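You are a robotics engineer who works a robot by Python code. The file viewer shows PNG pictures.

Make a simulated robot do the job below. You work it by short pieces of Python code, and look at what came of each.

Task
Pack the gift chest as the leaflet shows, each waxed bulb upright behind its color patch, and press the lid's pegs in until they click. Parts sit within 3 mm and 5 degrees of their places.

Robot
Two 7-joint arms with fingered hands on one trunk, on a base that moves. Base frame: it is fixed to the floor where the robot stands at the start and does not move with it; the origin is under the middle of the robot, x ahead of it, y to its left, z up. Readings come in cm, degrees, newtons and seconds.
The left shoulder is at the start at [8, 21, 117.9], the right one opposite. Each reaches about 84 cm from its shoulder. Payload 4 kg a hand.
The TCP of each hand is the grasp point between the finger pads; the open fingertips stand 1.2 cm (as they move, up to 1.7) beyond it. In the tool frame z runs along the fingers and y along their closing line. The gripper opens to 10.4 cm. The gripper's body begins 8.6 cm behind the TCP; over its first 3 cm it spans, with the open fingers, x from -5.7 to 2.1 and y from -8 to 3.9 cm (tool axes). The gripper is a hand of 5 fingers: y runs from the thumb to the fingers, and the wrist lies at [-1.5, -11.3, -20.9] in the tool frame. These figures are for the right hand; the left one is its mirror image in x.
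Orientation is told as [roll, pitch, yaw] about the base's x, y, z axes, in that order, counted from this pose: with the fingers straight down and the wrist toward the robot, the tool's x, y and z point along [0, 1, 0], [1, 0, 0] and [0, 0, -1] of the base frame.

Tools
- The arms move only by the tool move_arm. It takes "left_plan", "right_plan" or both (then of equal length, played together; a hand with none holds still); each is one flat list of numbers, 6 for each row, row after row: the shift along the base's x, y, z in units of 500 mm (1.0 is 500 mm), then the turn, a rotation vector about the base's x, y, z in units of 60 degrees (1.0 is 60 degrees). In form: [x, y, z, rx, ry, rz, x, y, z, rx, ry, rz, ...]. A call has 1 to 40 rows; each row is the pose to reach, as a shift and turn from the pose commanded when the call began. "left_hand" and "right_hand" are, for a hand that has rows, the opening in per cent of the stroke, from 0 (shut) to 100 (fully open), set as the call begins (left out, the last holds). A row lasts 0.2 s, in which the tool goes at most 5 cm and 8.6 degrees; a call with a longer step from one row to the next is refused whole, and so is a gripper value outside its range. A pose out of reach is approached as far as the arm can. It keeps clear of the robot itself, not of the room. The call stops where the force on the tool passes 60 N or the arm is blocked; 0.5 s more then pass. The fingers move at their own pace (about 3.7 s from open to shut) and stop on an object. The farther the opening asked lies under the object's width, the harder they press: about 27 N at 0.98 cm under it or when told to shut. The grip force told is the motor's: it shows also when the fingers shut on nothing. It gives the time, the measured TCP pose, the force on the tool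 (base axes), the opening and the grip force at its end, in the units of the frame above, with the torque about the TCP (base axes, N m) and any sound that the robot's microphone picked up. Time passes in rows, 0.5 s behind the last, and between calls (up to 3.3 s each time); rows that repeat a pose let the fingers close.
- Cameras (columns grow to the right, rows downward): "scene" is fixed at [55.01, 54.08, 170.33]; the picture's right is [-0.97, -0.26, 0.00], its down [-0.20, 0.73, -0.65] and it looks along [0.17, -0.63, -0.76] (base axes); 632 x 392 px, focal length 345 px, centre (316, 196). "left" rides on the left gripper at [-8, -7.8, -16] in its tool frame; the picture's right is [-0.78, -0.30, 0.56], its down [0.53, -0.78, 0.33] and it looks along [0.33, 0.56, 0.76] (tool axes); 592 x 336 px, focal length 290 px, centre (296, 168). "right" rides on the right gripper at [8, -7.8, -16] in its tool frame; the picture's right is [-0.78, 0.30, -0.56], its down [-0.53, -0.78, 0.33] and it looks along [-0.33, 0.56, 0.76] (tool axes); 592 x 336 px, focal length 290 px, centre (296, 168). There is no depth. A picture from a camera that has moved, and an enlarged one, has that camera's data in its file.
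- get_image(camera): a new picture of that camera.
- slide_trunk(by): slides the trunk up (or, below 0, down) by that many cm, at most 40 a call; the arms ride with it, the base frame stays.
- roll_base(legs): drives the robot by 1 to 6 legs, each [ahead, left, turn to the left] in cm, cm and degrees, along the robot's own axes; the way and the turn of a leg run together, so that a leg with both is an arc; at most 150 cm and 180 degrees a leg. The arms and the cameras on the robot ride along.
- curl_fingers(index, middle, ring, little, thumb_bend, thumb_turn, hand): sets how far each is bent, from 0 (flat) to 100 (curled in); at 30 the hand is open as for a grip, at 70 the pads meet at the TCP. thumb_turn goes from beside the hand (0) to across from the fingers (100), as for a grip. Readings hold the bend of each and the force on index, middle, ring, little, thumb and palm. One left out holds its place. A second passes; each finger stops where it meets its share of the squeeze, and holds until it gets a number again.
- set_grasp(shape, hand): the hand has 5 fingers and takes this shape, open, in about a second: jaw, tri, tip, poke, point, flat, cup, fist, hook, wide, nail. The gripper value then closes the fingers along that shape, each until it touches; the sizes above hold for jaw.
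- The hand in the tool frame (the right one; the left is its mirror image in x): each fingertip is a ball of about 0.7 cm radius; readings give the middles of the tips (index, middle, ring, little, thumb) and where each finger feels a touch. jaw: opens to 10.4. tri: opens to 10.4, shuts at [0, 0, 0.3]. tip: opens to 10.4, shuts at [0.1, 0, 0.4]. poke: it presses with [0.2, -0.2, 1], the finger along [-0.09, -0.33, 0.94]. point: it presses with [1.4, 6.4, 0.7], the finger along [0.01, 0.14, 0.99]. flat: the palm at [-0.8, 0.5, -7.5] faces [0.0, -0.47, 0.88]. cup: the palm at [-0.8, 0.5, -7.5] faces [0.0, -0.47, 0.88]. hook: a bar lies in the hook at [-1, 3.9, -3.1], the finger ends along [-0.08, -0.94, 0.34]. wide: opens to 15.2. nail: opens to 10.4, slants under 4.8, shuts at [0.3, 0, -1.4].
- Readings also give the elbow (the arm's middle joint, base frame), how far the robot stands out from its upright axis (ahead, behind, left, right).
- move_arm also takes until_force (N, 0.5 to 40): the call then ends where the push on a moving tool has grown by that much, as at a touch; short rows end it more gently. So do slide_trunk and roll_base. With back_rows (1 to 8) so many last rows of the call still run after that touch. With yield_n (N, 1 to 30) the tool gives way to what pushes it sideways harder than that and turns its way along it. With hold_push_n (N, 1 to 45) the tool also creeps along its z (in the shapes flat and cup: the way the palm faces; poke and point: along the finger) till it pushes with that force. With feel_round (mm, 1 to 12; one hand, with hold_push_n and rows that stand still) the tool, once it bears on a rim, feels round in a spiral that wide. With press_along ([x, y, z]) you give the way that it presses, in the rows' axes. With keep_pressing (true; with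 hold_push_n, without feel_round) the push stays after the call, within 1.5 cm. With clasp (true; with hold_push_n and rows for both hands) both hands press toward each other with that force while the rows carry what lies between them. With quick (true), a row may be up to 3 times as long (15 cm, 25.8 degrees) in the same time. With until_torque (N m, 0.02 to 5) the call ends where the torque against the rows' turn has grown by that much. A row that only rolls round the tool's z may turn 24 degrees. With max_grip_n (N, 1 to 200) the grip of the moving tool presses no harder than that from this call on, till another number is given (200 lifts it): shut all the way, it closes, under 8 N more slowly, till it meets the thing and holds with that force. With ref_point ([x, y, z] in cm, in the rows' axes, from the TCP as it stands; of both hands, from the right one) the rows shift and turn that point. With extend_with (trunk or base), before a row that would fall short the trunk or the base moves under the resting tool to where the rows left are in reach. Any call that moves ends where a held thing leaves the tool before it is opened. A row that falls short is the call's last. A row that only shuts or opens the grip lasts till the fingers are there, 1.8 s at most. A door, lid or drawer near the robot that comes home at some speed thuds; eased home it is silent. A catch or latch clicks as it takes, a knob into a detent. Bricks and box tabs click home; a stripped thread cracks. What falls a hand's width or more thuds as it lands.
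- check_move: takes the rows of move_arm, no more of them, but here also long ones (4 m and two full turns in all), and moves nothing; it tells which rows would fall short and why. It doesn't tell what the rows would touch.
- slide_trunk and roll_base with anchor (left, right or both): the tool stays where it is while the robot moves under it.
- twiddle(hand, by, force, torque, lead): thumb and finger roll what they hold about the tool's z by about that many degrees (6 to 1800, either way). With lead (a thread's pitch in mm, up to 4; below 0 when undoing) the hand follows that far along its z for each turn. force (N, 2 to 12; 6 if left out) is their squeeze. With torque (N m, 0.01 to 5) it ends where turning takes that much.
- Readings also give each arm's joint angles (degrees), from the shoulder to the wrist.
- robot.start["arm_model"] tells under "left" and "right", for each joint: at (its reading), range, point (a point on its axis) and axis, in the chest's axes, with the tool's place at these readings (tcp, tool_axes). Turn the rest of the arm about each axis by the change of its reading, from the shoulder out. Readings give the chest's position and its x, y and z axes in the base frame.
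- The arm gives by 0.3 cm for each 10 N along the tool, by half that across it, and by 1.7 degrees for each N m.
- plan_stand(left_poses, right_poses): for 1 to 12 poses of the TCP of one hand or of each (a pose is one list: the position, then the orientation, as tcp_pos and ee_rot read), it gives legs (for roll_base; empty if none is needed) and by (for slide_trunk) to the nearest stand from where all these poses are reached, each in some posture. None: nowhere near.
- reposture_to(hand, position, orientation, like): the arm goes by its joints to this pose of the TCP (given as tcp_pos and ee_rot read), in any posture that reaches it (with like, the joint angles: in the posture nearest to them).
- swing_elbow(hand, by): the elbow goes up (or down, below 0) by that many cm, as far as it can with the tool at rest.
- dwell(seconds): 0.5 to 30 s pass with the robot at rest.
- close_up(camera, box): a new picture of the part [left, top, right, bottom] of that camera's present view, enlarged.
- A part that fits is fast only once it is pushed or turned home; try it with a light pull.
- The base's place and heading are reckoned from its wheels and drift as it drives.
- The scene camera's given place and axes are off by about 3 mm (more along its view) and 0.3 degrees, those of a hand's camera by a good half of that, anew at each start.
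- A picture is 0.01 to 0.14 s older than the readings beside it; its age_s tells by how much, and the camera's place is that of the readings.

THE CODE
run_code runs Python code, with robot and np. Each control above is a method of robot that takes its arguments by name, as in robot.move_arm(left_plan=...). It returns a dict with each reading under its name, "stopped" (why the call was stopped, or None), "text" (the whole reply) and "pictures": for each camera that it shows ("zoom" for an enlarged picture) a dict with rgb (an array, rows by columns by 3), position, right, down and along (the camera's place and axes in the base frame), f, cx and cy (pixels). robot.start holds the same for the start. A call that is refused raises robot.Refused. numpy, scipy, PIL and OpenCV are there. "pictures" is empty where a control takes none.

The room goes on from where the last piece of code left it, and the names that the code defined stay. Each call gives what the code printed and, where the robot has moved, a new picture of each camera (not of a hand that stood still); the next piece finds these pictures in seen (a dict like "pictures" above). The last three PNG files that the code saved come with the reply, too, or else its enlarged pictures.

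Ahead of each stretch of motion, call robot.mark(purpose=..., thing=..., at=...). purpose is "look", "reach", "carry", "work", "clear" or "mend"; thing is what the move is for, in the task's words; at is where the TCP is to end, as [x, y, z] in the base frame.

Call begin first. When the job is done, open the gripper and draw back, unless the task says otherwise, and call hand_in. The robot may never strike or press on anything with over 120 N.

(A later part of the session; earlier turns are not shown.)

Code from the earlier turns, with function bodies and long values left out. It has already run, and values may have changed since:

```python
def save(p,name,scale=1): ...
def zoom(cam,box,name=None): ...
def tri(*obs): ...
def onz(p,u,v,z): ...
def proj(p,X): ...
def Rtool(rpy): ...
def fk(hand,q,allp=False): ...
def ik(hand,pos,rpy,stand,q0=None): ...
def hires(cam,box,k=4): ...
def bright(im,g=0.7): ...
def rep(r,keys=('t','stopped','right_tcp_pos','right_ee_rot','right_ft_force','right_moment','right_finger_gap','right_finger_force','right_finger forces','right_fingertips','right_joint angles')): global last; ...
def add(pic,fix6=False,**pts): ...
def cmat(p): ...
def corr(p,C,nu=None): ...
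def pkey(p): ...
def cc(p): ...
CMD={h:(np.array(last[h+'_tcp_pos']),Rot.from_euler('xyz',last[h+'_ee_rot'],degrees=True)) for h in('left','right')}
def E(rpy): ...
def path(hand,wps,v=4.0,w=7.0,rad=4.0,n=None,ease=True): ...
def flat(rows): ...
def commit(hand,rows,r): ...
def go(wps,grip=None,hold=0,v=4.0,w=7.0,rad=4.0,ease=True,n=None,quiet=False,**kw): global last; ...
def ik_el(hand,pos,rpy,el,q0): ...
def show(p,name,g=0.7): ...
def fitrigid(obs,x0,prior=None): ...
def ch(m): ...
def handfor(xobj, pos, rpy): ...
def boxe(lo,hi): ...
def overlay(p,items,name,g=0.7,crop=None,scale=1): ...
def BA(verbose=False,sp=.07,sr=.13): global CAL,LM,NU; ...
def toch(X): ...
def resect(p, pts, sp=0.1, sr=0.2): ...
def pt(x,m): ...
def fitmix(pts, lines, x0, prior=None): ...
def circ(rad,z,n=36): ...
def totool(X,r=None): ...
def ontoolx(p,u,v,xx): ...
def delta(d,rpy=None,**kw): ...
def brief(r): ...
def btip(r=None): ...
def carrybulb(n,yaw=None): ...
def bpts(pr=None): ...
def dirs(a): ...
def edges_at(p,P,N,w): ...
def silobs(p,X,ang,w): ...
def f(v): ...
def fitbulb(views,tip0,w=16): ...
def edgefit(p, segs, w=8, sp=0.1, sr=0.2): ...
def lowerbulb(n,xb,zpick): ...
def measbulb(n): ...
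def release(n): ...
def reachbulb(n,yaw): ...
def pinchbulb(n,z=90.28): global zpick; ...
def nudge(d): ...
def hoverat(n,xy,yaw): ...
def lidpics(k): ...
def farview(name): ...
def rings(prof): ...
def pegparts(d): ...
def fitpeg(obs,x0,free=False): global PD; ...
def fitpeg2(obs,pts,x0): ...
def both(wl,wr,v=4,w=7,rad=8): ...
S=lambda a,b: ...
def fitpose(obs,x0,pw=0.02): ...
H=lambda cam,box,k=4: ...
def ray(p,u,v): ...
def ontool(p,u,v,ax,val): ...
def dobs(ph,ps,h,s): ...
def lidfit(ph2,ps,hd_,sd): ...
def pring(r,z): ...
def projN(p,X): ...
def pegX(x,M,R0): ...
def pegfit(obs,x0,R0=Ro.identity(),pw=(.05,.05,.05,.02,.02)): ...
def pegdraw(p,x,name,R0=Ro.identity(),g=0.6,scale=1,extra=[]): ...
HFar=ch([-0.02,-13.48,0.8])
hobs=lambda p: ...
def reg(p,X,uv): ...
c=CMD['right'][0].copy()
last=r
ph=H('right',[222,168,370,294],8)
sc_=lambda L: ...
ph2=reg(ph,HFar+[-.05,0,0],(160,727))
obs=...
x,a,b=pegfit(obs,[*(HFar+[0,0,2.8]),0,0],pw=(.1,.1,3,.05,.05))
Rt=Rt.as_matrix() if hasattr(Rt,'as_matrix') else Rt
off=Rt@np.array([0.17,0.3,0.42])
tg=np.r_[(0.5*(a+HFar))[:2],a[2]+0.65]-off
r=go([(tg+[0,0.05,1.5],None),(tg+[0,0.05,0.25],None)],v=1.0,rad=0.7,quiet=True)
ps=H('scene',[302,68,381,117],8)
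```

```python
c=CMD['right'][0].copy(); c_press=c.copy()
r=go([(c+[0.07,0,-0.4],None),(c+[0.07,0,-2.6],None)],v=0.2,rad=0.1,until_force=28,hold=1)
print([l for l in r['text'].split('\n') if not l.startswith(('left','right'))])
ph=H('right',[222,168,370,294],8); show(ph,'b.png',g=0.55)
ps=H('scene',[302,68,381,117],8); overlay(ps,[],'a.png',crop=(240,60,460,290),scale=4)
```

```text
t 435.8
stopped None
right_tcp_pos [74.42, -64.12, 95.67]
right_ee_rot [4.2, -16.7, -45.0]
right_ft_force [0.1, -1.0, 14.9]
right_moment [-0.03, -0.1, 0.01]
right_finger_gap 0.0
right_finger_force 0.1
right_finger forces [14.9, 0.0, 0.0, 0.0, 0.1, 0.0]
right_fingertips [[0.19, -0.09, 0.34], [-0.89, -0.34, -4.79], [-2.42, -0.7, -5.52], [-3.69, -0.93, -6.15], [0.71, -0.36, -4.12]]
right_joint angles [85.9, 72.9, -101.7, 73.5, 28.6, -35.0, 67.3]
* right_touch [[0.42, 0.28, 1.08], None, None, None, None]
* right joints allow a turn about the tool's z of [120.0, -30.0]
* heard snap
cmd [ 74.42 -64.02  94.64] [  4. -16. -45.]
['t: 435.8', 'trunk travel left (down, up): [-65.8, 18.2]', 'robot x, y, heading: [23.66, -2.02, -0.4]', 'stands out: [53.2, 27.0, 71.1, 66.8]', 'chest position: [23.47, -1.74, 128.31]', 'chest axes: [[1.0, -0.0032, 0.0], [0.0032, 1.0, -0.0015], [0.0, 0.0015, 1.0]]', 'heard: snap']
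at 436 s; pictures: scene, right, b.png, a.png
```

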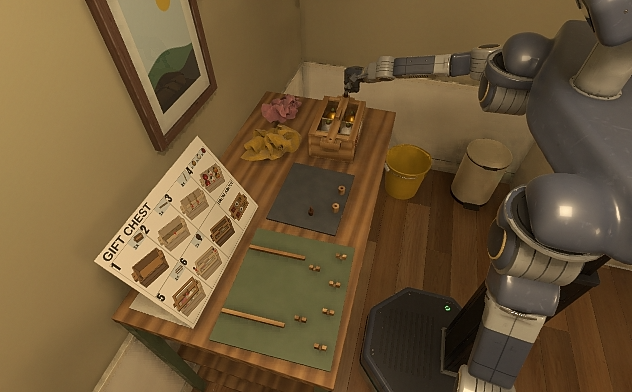

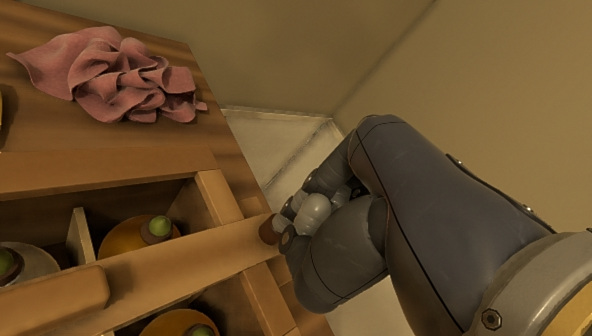

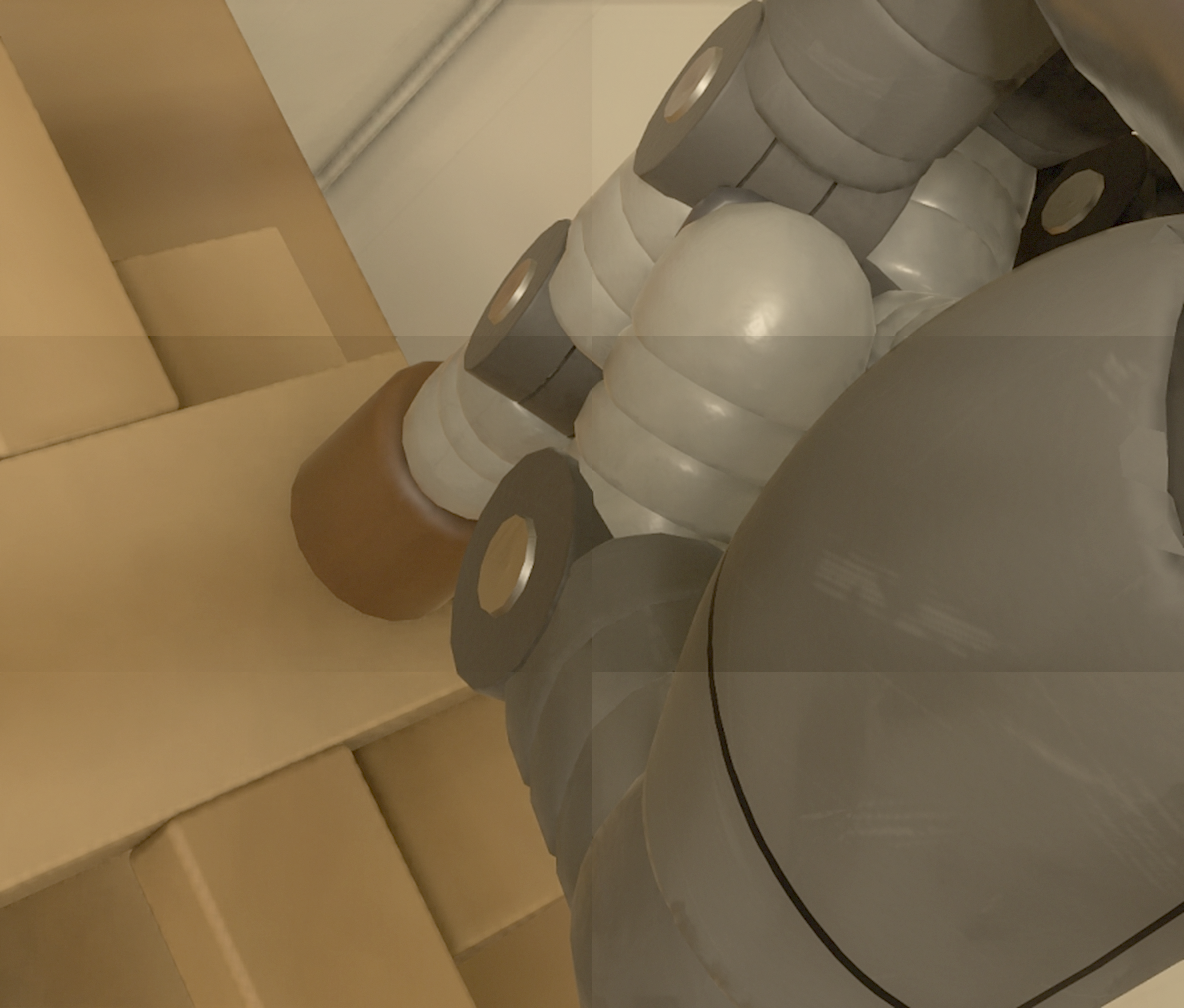

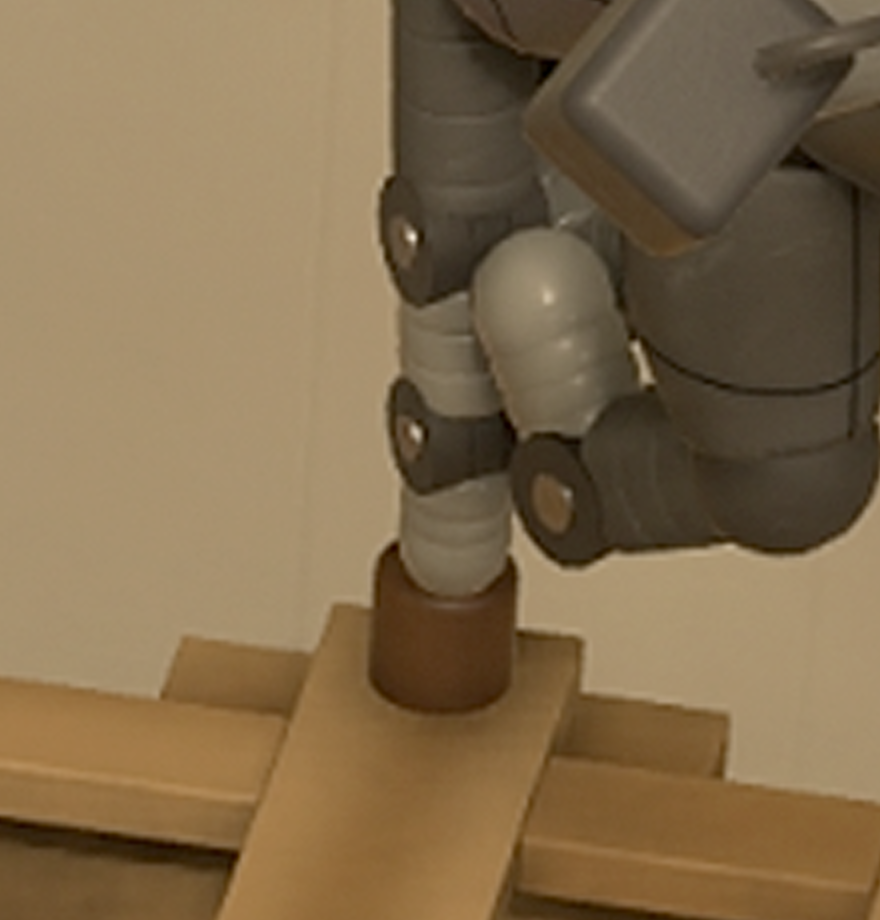

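```python
robot.mark(purpose="clear", thing="peg", at=[74.3,-61,101])
c=CMD['right'][0].copy()
r=go([([c[0],c[1],98],None),([74.3,-61,101.5],[6,-11,-42])],v=2.5,rad=1.2,quiet=True)
ps=H('scene',[298,78,377,176],8); overlay(ps,[],'a.png',crop=(0,0,632,600),scale=2)
r=robot.set_grasp(shape='tip',hand='right')
print(CAL.keys())
SP=np.array([74.5,-11.67,86.57])
wl=[([66,25,104],[0,0,-10]),([SP[0],SP[1],98],[0,0,-30]),([SP[0],SP[1],86.2],None),([SP[0],SP[1],92],None),([73,-9,104],[-90,0,0]),([73,-9,104.01],[-90,0,0])]
print(robot.check_move(left_plan=flat(path('left',wl,v=5,w=8,rad=0.5,ease=False))[:240])['text'])
wr=[([73,-34,104],[45,0,-10]),([73,-17,104],[90,0,0]),([73,-12.25,104],[90,0,0])]
print(robot.check_move(right_plan=flat(path('right',wr,v=4,w=7,rad=2)))['text'])
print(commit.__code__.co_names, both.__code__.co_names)
```

```text
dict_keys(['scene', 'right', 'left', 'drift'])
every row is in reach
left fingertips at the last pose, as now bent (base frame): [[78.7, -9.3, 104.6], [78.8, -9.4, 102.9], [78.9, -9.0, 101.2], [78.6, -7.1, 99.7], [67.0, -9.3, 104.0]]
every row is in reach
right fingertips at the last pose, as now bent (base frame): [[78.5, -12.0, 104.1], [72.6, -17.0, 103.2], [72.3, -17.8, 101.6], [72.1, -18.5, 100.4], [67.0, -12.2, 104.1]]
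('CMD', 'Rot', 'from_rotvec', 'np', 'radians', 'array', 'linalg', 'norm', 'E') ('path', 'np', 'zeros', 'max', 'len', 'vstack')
at 439 s; pictures: scene, right, a.png
```

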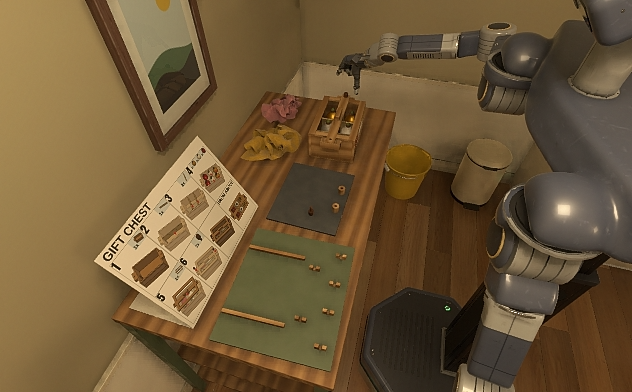

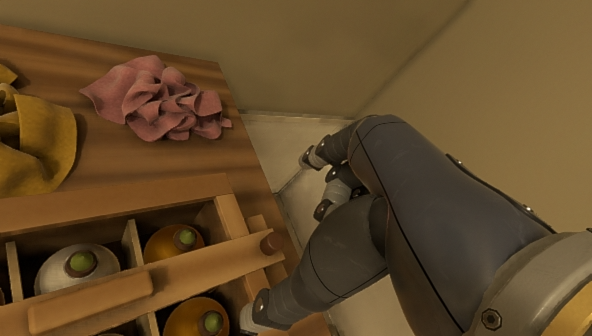

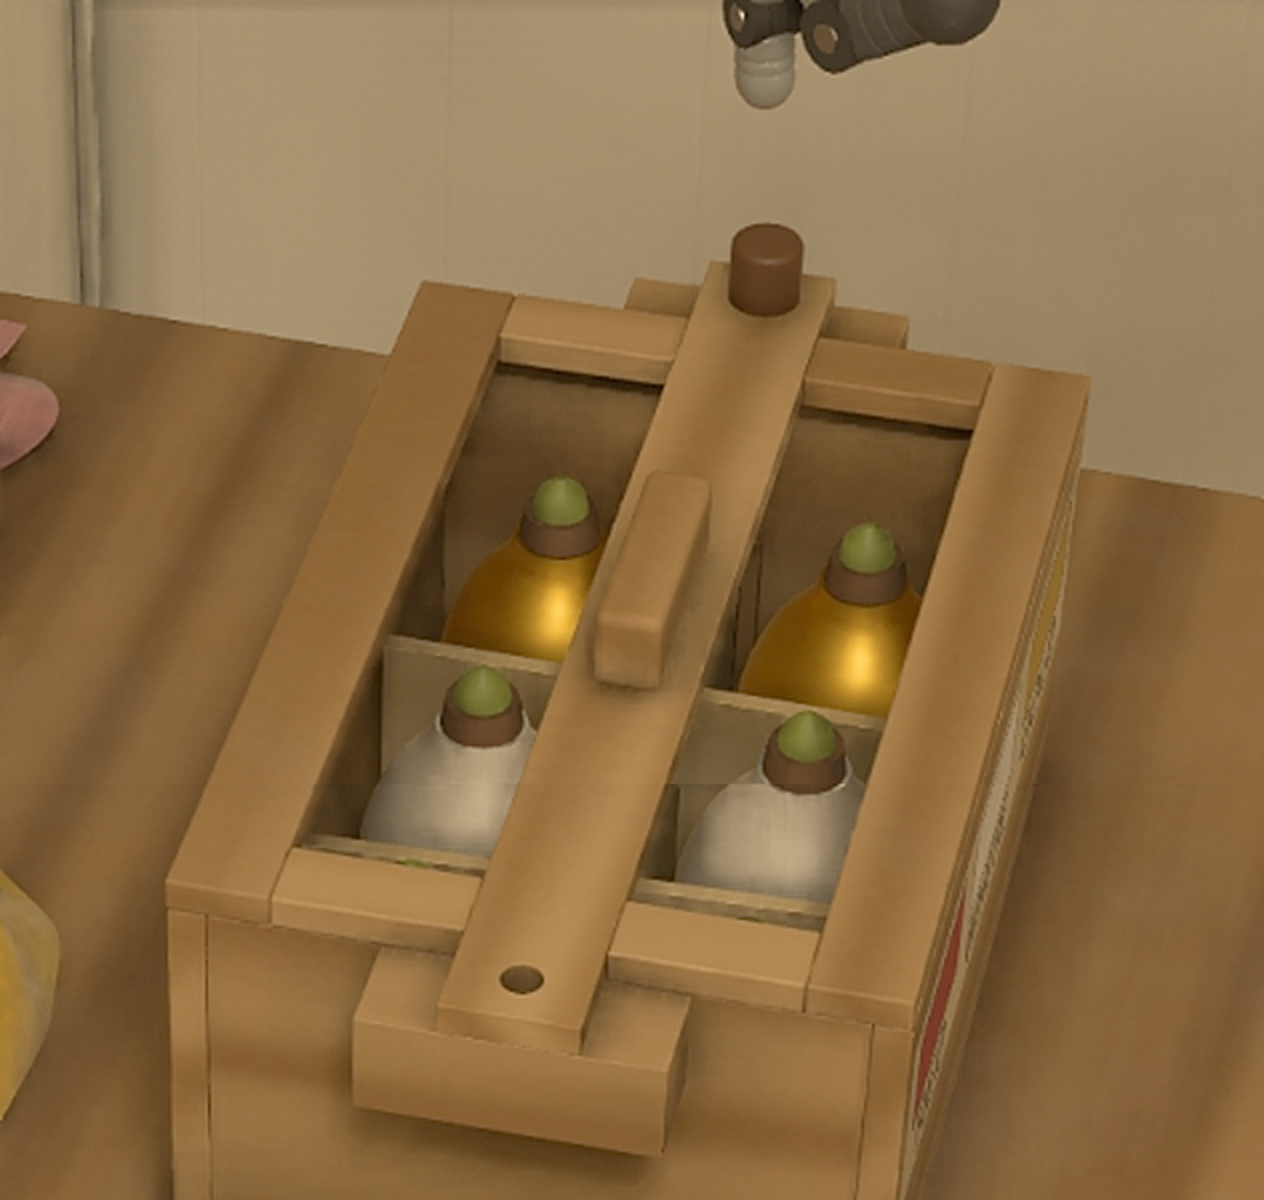

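```python
def RM(rpy):
    R=Rtool(rpy); return R.as_matrix() if hasattr(R,'as_matrix') else R
def rpix(pos,rpy,X):
    t=RM(rpy).T@(np.array(X)-pos)-np.array([8,-7.8,-16]); z=t@[-.33,.56,.76]
    return np.round([296+290*(t@[-.78,.30,-.56])/z,168+290*(t@[-.53,-.78,.33])/z])
for rp in ([25,0,-20],[35,0,-15],[45,0,-10],[35,0,-25]): print(rp,rpix([74,-34,104],rp,SP))
def go2(wl,wr,gl=None,gr=None,v=4,w=7,rad=4,hold=0,**kw):
    global last
    P={h:path(h,W_,v=v,w=w,rad=rad) for h,W_ in (('left',wl),('right',wr)) if W_}
    n=max([len(p) for p in P.values()]+[1])
    P={h:(path(h,W_,v=v,w=w,rad=rad,n=n) if len(P[h])<n else P[h]) for h,W_ in (('left',wl),('right',wr)) if W_}
    for h,g_ in (('left',gl),('right',gr)):
        if g_ is not None:
            kw[h+'_hand']=g_
            if h not in P: P[h]=np.zeros((n,6))
    for h in P:
        P[h]=np.vstack([np.array(P[h])]+[np.array(P[h])[-1:]]*(hold+n-len(P[h]))); kw[h+'_plan']=flat(P[h])
    if kw.pop('check',False):
        print(n,robot.check_move(**{k:v_ for k,v_ in kw.items() if k.endswith('plan')})['text']); return
    r=robot.move_arm(**kw); last=r
    for h in P: commit(h,P[h],r)
    print('t',r['t'],'stopped',r['stopped'],[l for l in r['text'].split('\n') if l.startswith('heard') or 'short' in l])
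    for h in P: print(h,r[h+'_tcp_pos'],r[h+'_ee_rot'],'F',r[h+'_ft_force'],'gap',r[h+'_finger_gap'],r[h+'_finger forces'],r[h+'_fingertips'][0],r[h+'_fingertips'][4],r.get(h+'_touch'),r[h+'_joint angles'],'cmd',np.round(CMD[h][0],2))
    return r
wl=[([66,25,104],[0,0,-10]),([SP[0]+0.03,SP[1]+0.03,99],[0,0,-30]),([SP[0]+0.03,SP[1]+0.03,88.8],None)]
wr=[([74,-34,104],[35,0,-20])]
go2(wl,wr,v=4.5,rad=5,check=True)
```

```text
[25, 0, -20] [ 49. 273.]
[35, 0, -15] [100. 273.]
[45, 0, -10] [144. 273.]
[35, 0, -25] [ 86. 309.]
22 every row is in reach
left fingertips at the last pose, as now bent (base frame): [[79.2, -15.1, 88.5], [80.1, -13.7, 88.4], [81.1, -12.3, 88.8], [81.6, -10.8, 90.7], [69.4, -8.7, 88.6]]
right fingertips at the last pose, as now bent (base frame): [[79.2, -35.8, 103.9], [72.4, -37.1, 107.5], [71.5, -38.7, 107.2], [70.9, -39.9, 107.1], [68.3, -31.9, 104.1]]
at 441 s; pictures: scene
```

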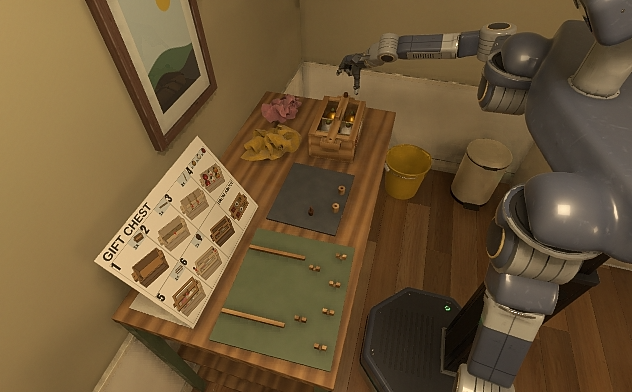

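```python
robot.mark(purpose="mend", thing="peg", at=[74.5,-11.67,86.15])
r=robot.set_grasp(shape='tip',hand='left')
wr=[([74,-34,104],[38,0,-12])]
r=go2(wl,wr,gl=20,gr=30,v=4.5,rad=5)
pl=H('left',[222,168,370,294],8); show(pl,'b.png',g=0.6)
pr_=H('right',[40,189,188,315],8); show(pr_,'c.png',g=0.6)
ps=H('scene',[270,170,349,219],8); overlay(ps,[],'a.png',scale=2)
print(projN(pl,np.array([SP])),projN(pr_,np.array([SP])),2*projN(ps,np.array([SP])))
```

```text
t 448.0 stopped None []
left [74.44, -11.65, 88.74] [-0.1, 0.0, -29.7] F [-0.5, 0.3, 0.4] gap 1.93 [0.0, 0.0, 0.0, 0.0, 0.1, 0.1] [0.02, 1.75, 0.48] [0.0, -1.81, 0.26] None [-1.9, 37.5, -54.3, 75.5, 13.8, -64.7, 27.4] cmd [ 74.53 -11.64  88.8 ]
right [73.97, -34.1, 104.15] [38.2, 0.1, -12.1] F [0.0, 0.0, -0.6] gap 3.2 [0.0, 0.0, 0.1, 0.0, 0.0, 0.0] [0.07, 2.19, 0.37] [-0.05, -2.31, 0.27] None [87.8, 75.0, -94.3, 96.4, 96.5, -40.0, 23.8] cmd [ 74. -34. 104.]
[[736.78976021 501.52933771]] [[619.88035386 636.21107476]] [[654.11930223 584.83745126]]
at 448 s; pictures: scene, right, left, b.png, c.png, a.png
```

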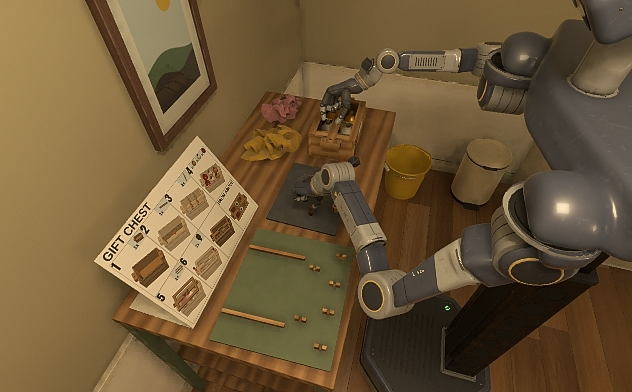

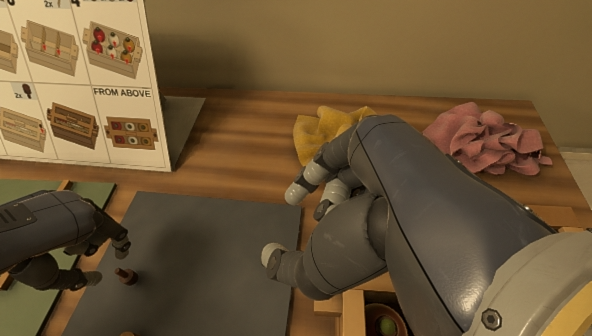

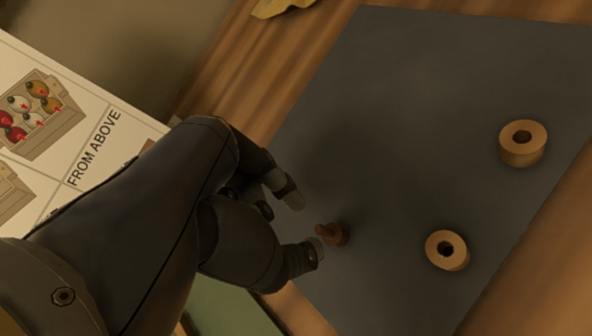

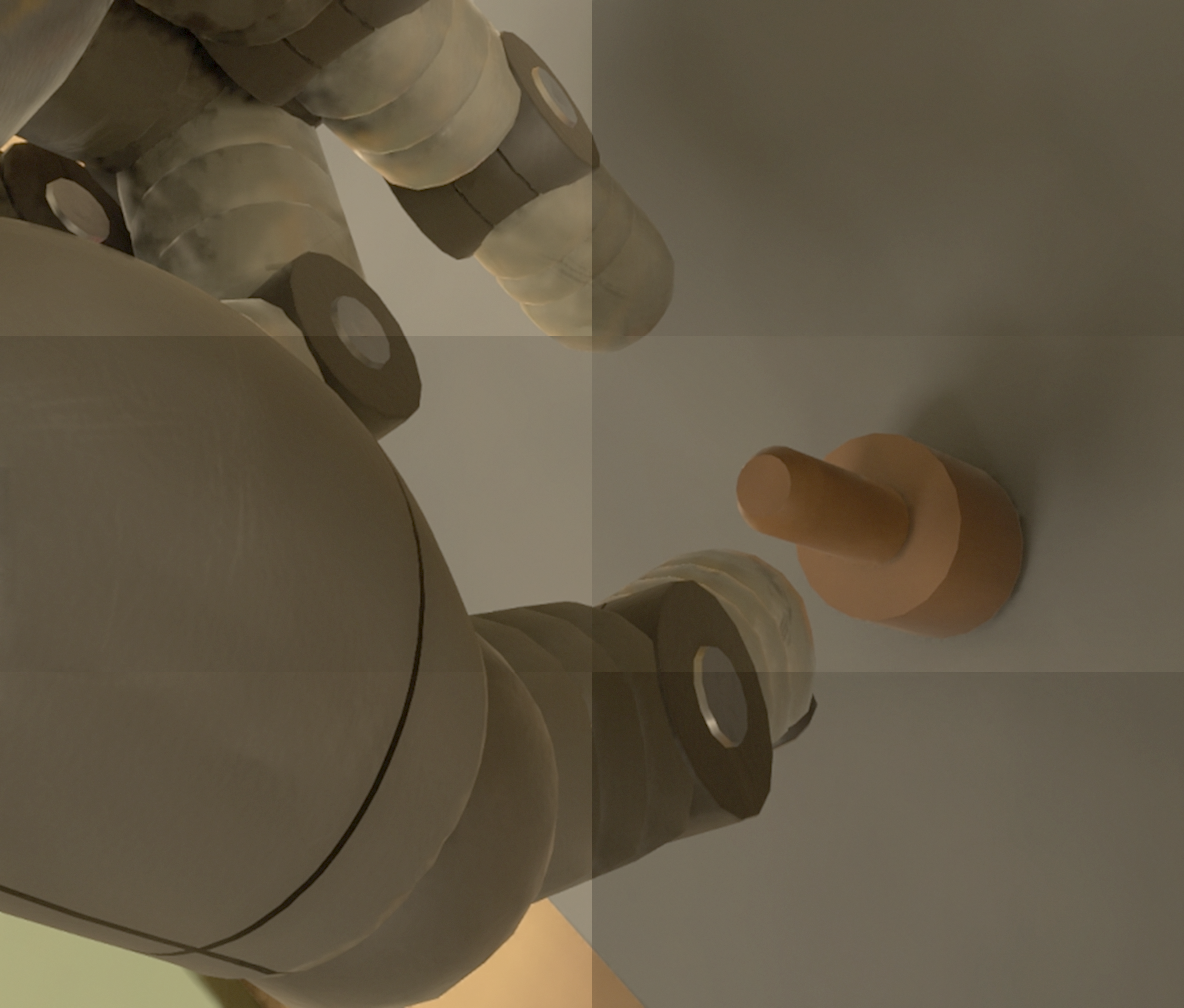

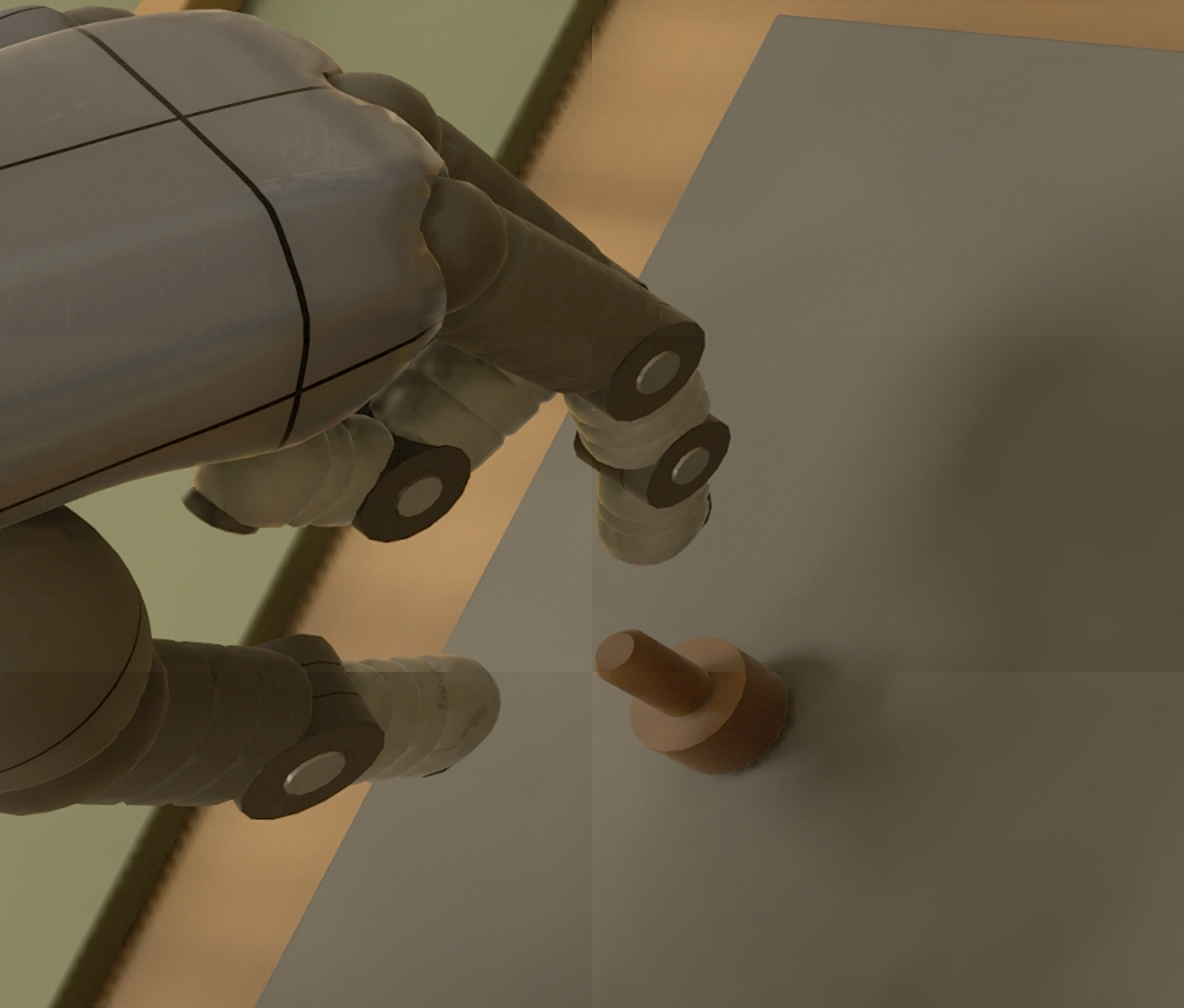

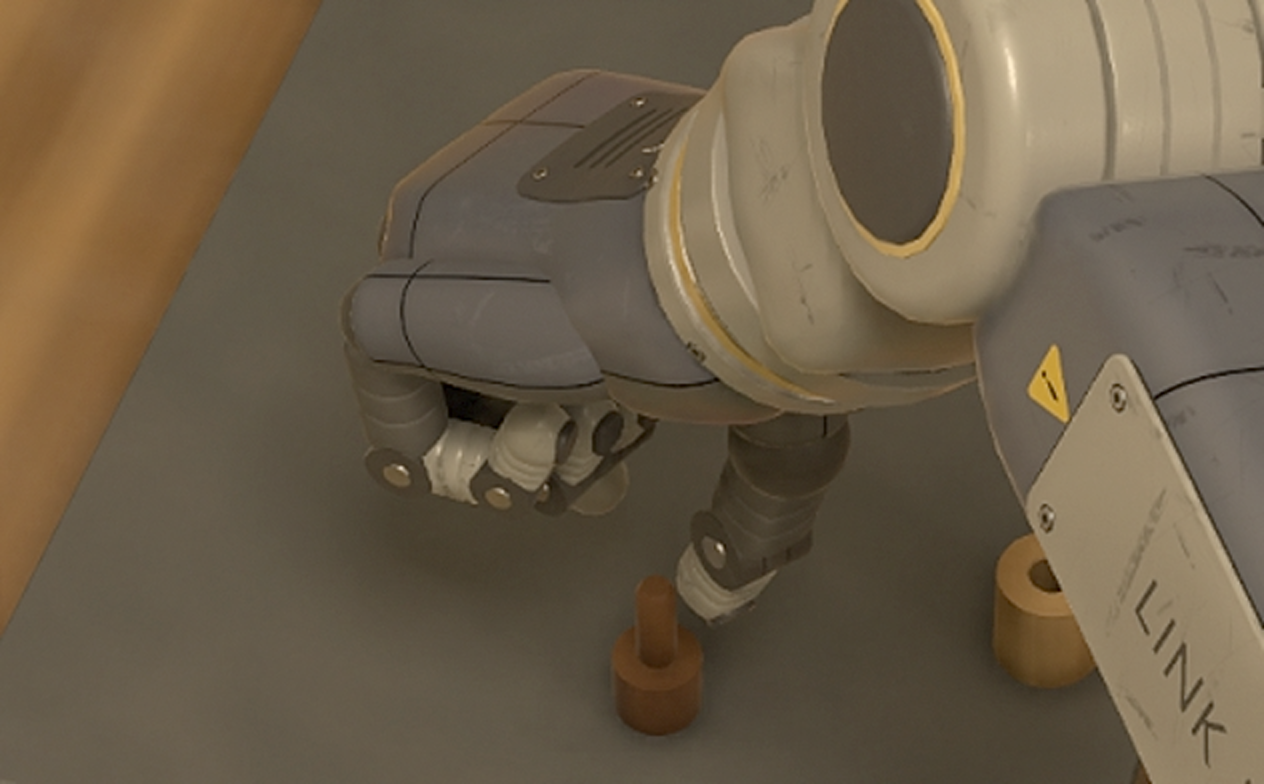

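```python
def toL(X): return np.round(RM(last['left_ee_rot']).T@(np.array(X)-last['left_tcp_pos']),2)
def frL(t): return np.array(last['left_tcp_pos'])+RM(last['left_ee_rot'])@np.array(t)
X,e=tri((pr_,616,652),(ps,327.5,294.5)); print('peg tip',X,e,toL(X))
Xi,e=tri((pr_,650,513),(ps,597/2,483/2)); print('index',Xi,e,toL(Xi))
Xt,e=tri((pr_,447,708),(ps,711/2,580/2)); print('thumb',Xt,e,toL(Xt))
print('left cam peg',toL(onz(pl,765,484,X[2])), 'index pred px',projN(pl,np.array([frL([-0.05,1.65,0.38]),frL([0,-1.8,.3])])))
print('pr pred',projN(pr_,np.array([frL([-0.05,1.65,0.38]),frL([0,-1.8,.3])])),'scene pred',2*projN(ps,np.array([frL([-0.05,1.65,0.38]),frL([0,-1.8,.3])])))
print(CAL)
```

```text
peg tip [ 74.38 -11.64  86.47] [0.09, 0.09] [-0.02 -0.06  2.27]
index [ 75.86 -12.49  88.32] [0.0, 0.0] [-0.03  1.65  0.42]
thumb [ 72.98 -10.74  88.25] [0.1, 0.1] [ 0.07 -1.72  0.49]
left cam peg [-0.25  0.11  2.27] index pred px [[578.89489757 301.24221984]
 [696.66471583 671.3492934 ]]
pr pred [[649.43777816 513.24280291]
 [438.74681703 704.78625392]] scene pred [[598.13917601 480.66406314]
 [721.56425538 575.6302559 ]]
{'scene': array([ 0.18858455, -0.0637581 , -0.23322017,  0.13386797, -0.02520516,
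        0.02844941]), 'right': array([-0.00543313, -0.03779658, -0.0103111 ,  0.02067445,  0.03423865,
       -0.08907991]), 'left': array([ 0.11680483, -0.09618863,  0.04258398,  0.04848769,  0.0491802 ,
       -0.0350325 ]), 'drift': array([0.30251535, 0.0752642 , 0.05822028])}
at 448 s; pictures: none, as the robot has not moved
```

```python
r=go2([([74.47,-11.65,86.1],None)],None,gl=15,v=1.3)
pl=H('left',[222,168,370,294],8); show(pl,'b.png',g=0.6)
pr_=H('right',[40,189,188,315],8); show(pr_,'c.png',g=0.6)
ps=H('scene',[270,170,349,219],8); overlay(ps,[],'a.png',scale=2)
print(toL([74.42,-11.65,86.5]), projN(pl,np.array([frL([-0.03,-0.04,-0.35])]))+[23,-22])
```

```text
t 449.4 stopped None []
left [74.46, -11.67, 86.0] [-0.1, 0.0, -29.7] F [-0.3, 0.2, -0.6] gap 1.63 [0.0, 0.1, 0.0, 0.0, 0.0, 0.0] [0.04, 1.49, 0.47] [-0.12, -1.61, 0.24] None [-2.1, 35.7, -54.6, 72.2, 12.4, -60.3, 27.3] cmd [ 74.47 -11.65  86.1 ]
[-0.   -0.04 -0.5 ] [[634.34215385 411.64826973]]
at 449 s; pictures: scene, left, b.png, c.png, a.png
```

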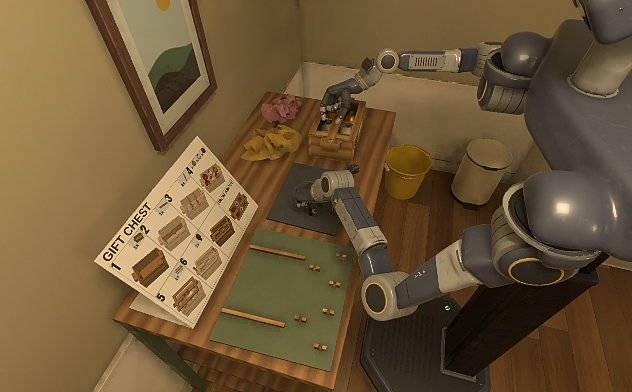

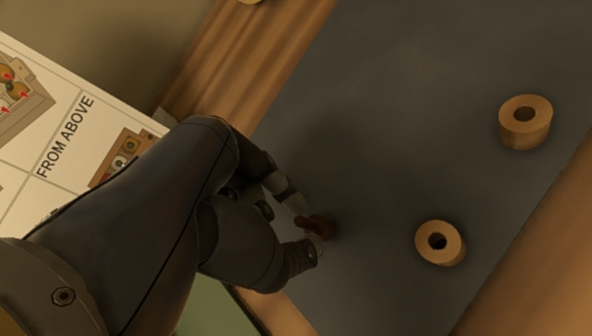

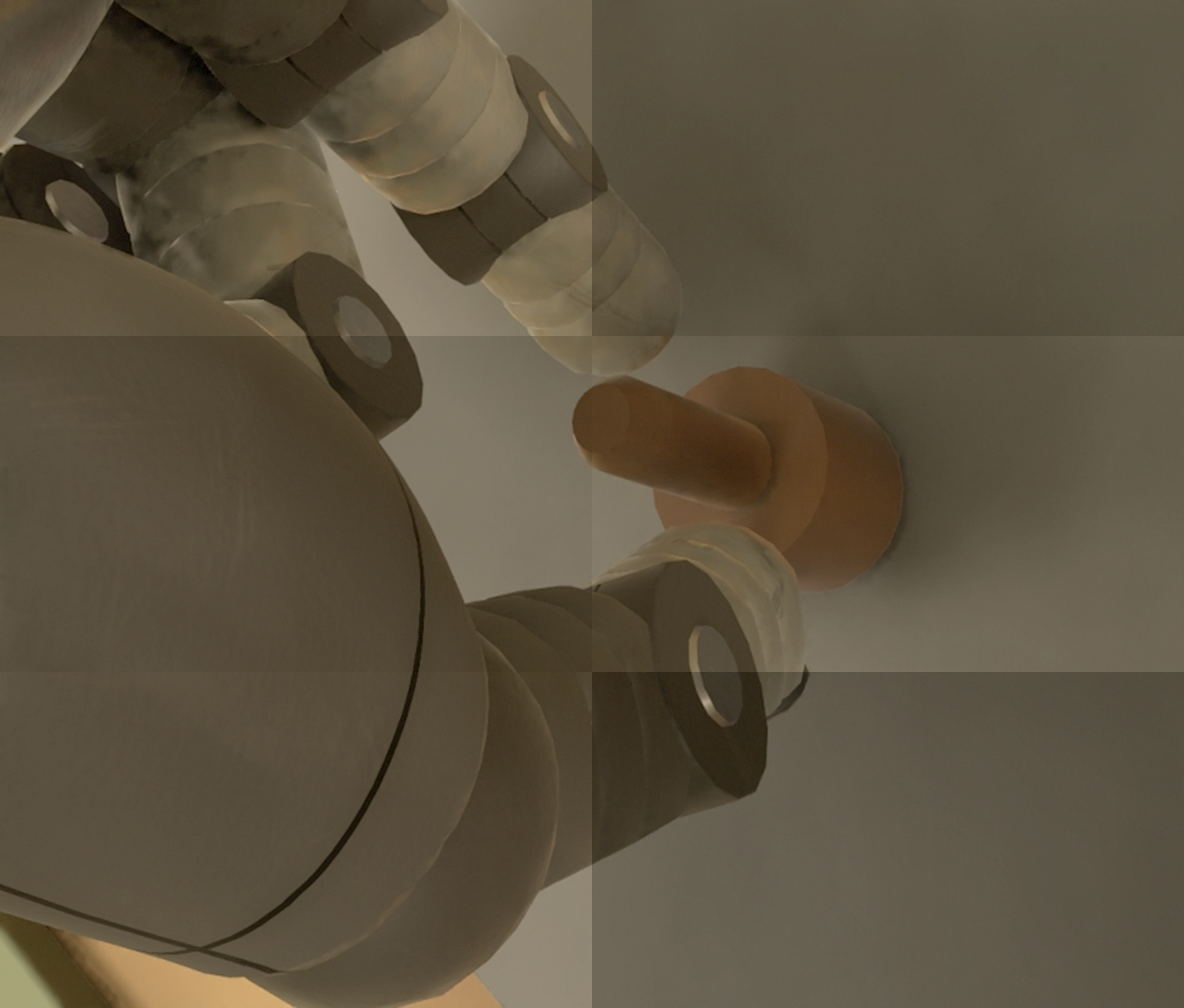

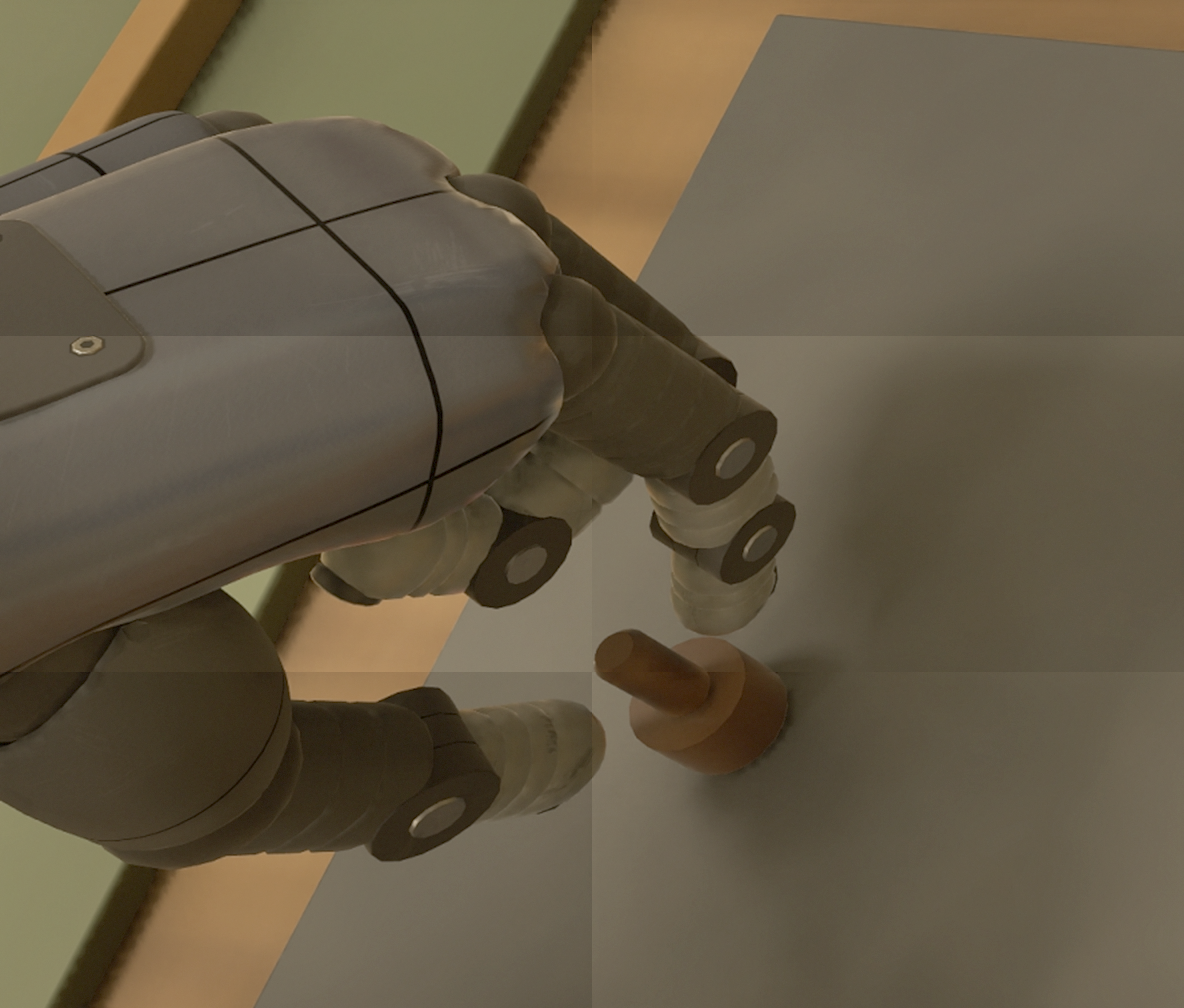

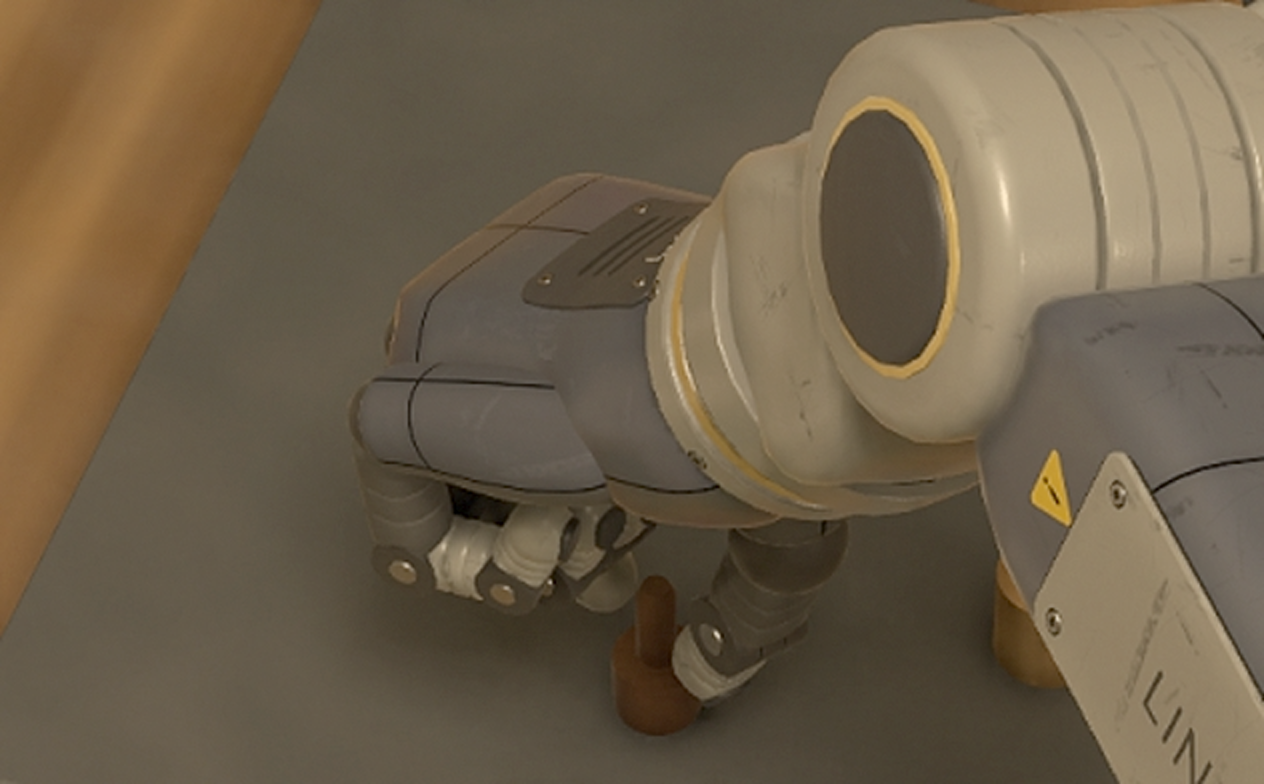

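```python
r=go2([(CMD['left'][0]+[-0.02,-0.09,0.03],None)],None,gl=0,hold=4,max_grip_n=3.5)
pl=H('left',[222,168,370,294],8); show(pl,'b.png',g=0.6)
pr_=H('right',[40,189,188,315],8); show(pr_,'c.png',g=0.6)
```

```text
t 451.2 stopped None []
left [74.47, -11.73, 86.09] [-0.1, 0.0, -29.7] F [-0.6, -1.4, -0.5] gap 0.3 [3.0, 0.0, 0.1, 0.0, 3.1, 0.0] [-0.17, 0.8, 0.47] [0.02, -1.08, 0.26] [[-0.11, 0.33, 0.43], None, None, None, [-0.08, -0.38, 0.27]] [-2.3, 35.8, -54.6, 72.0, 12.4, -60.4, 27.5] cmd [ 74.45 -11.74  86.13]
at 451 s; pictures: scene, left, b.png, c.png
```

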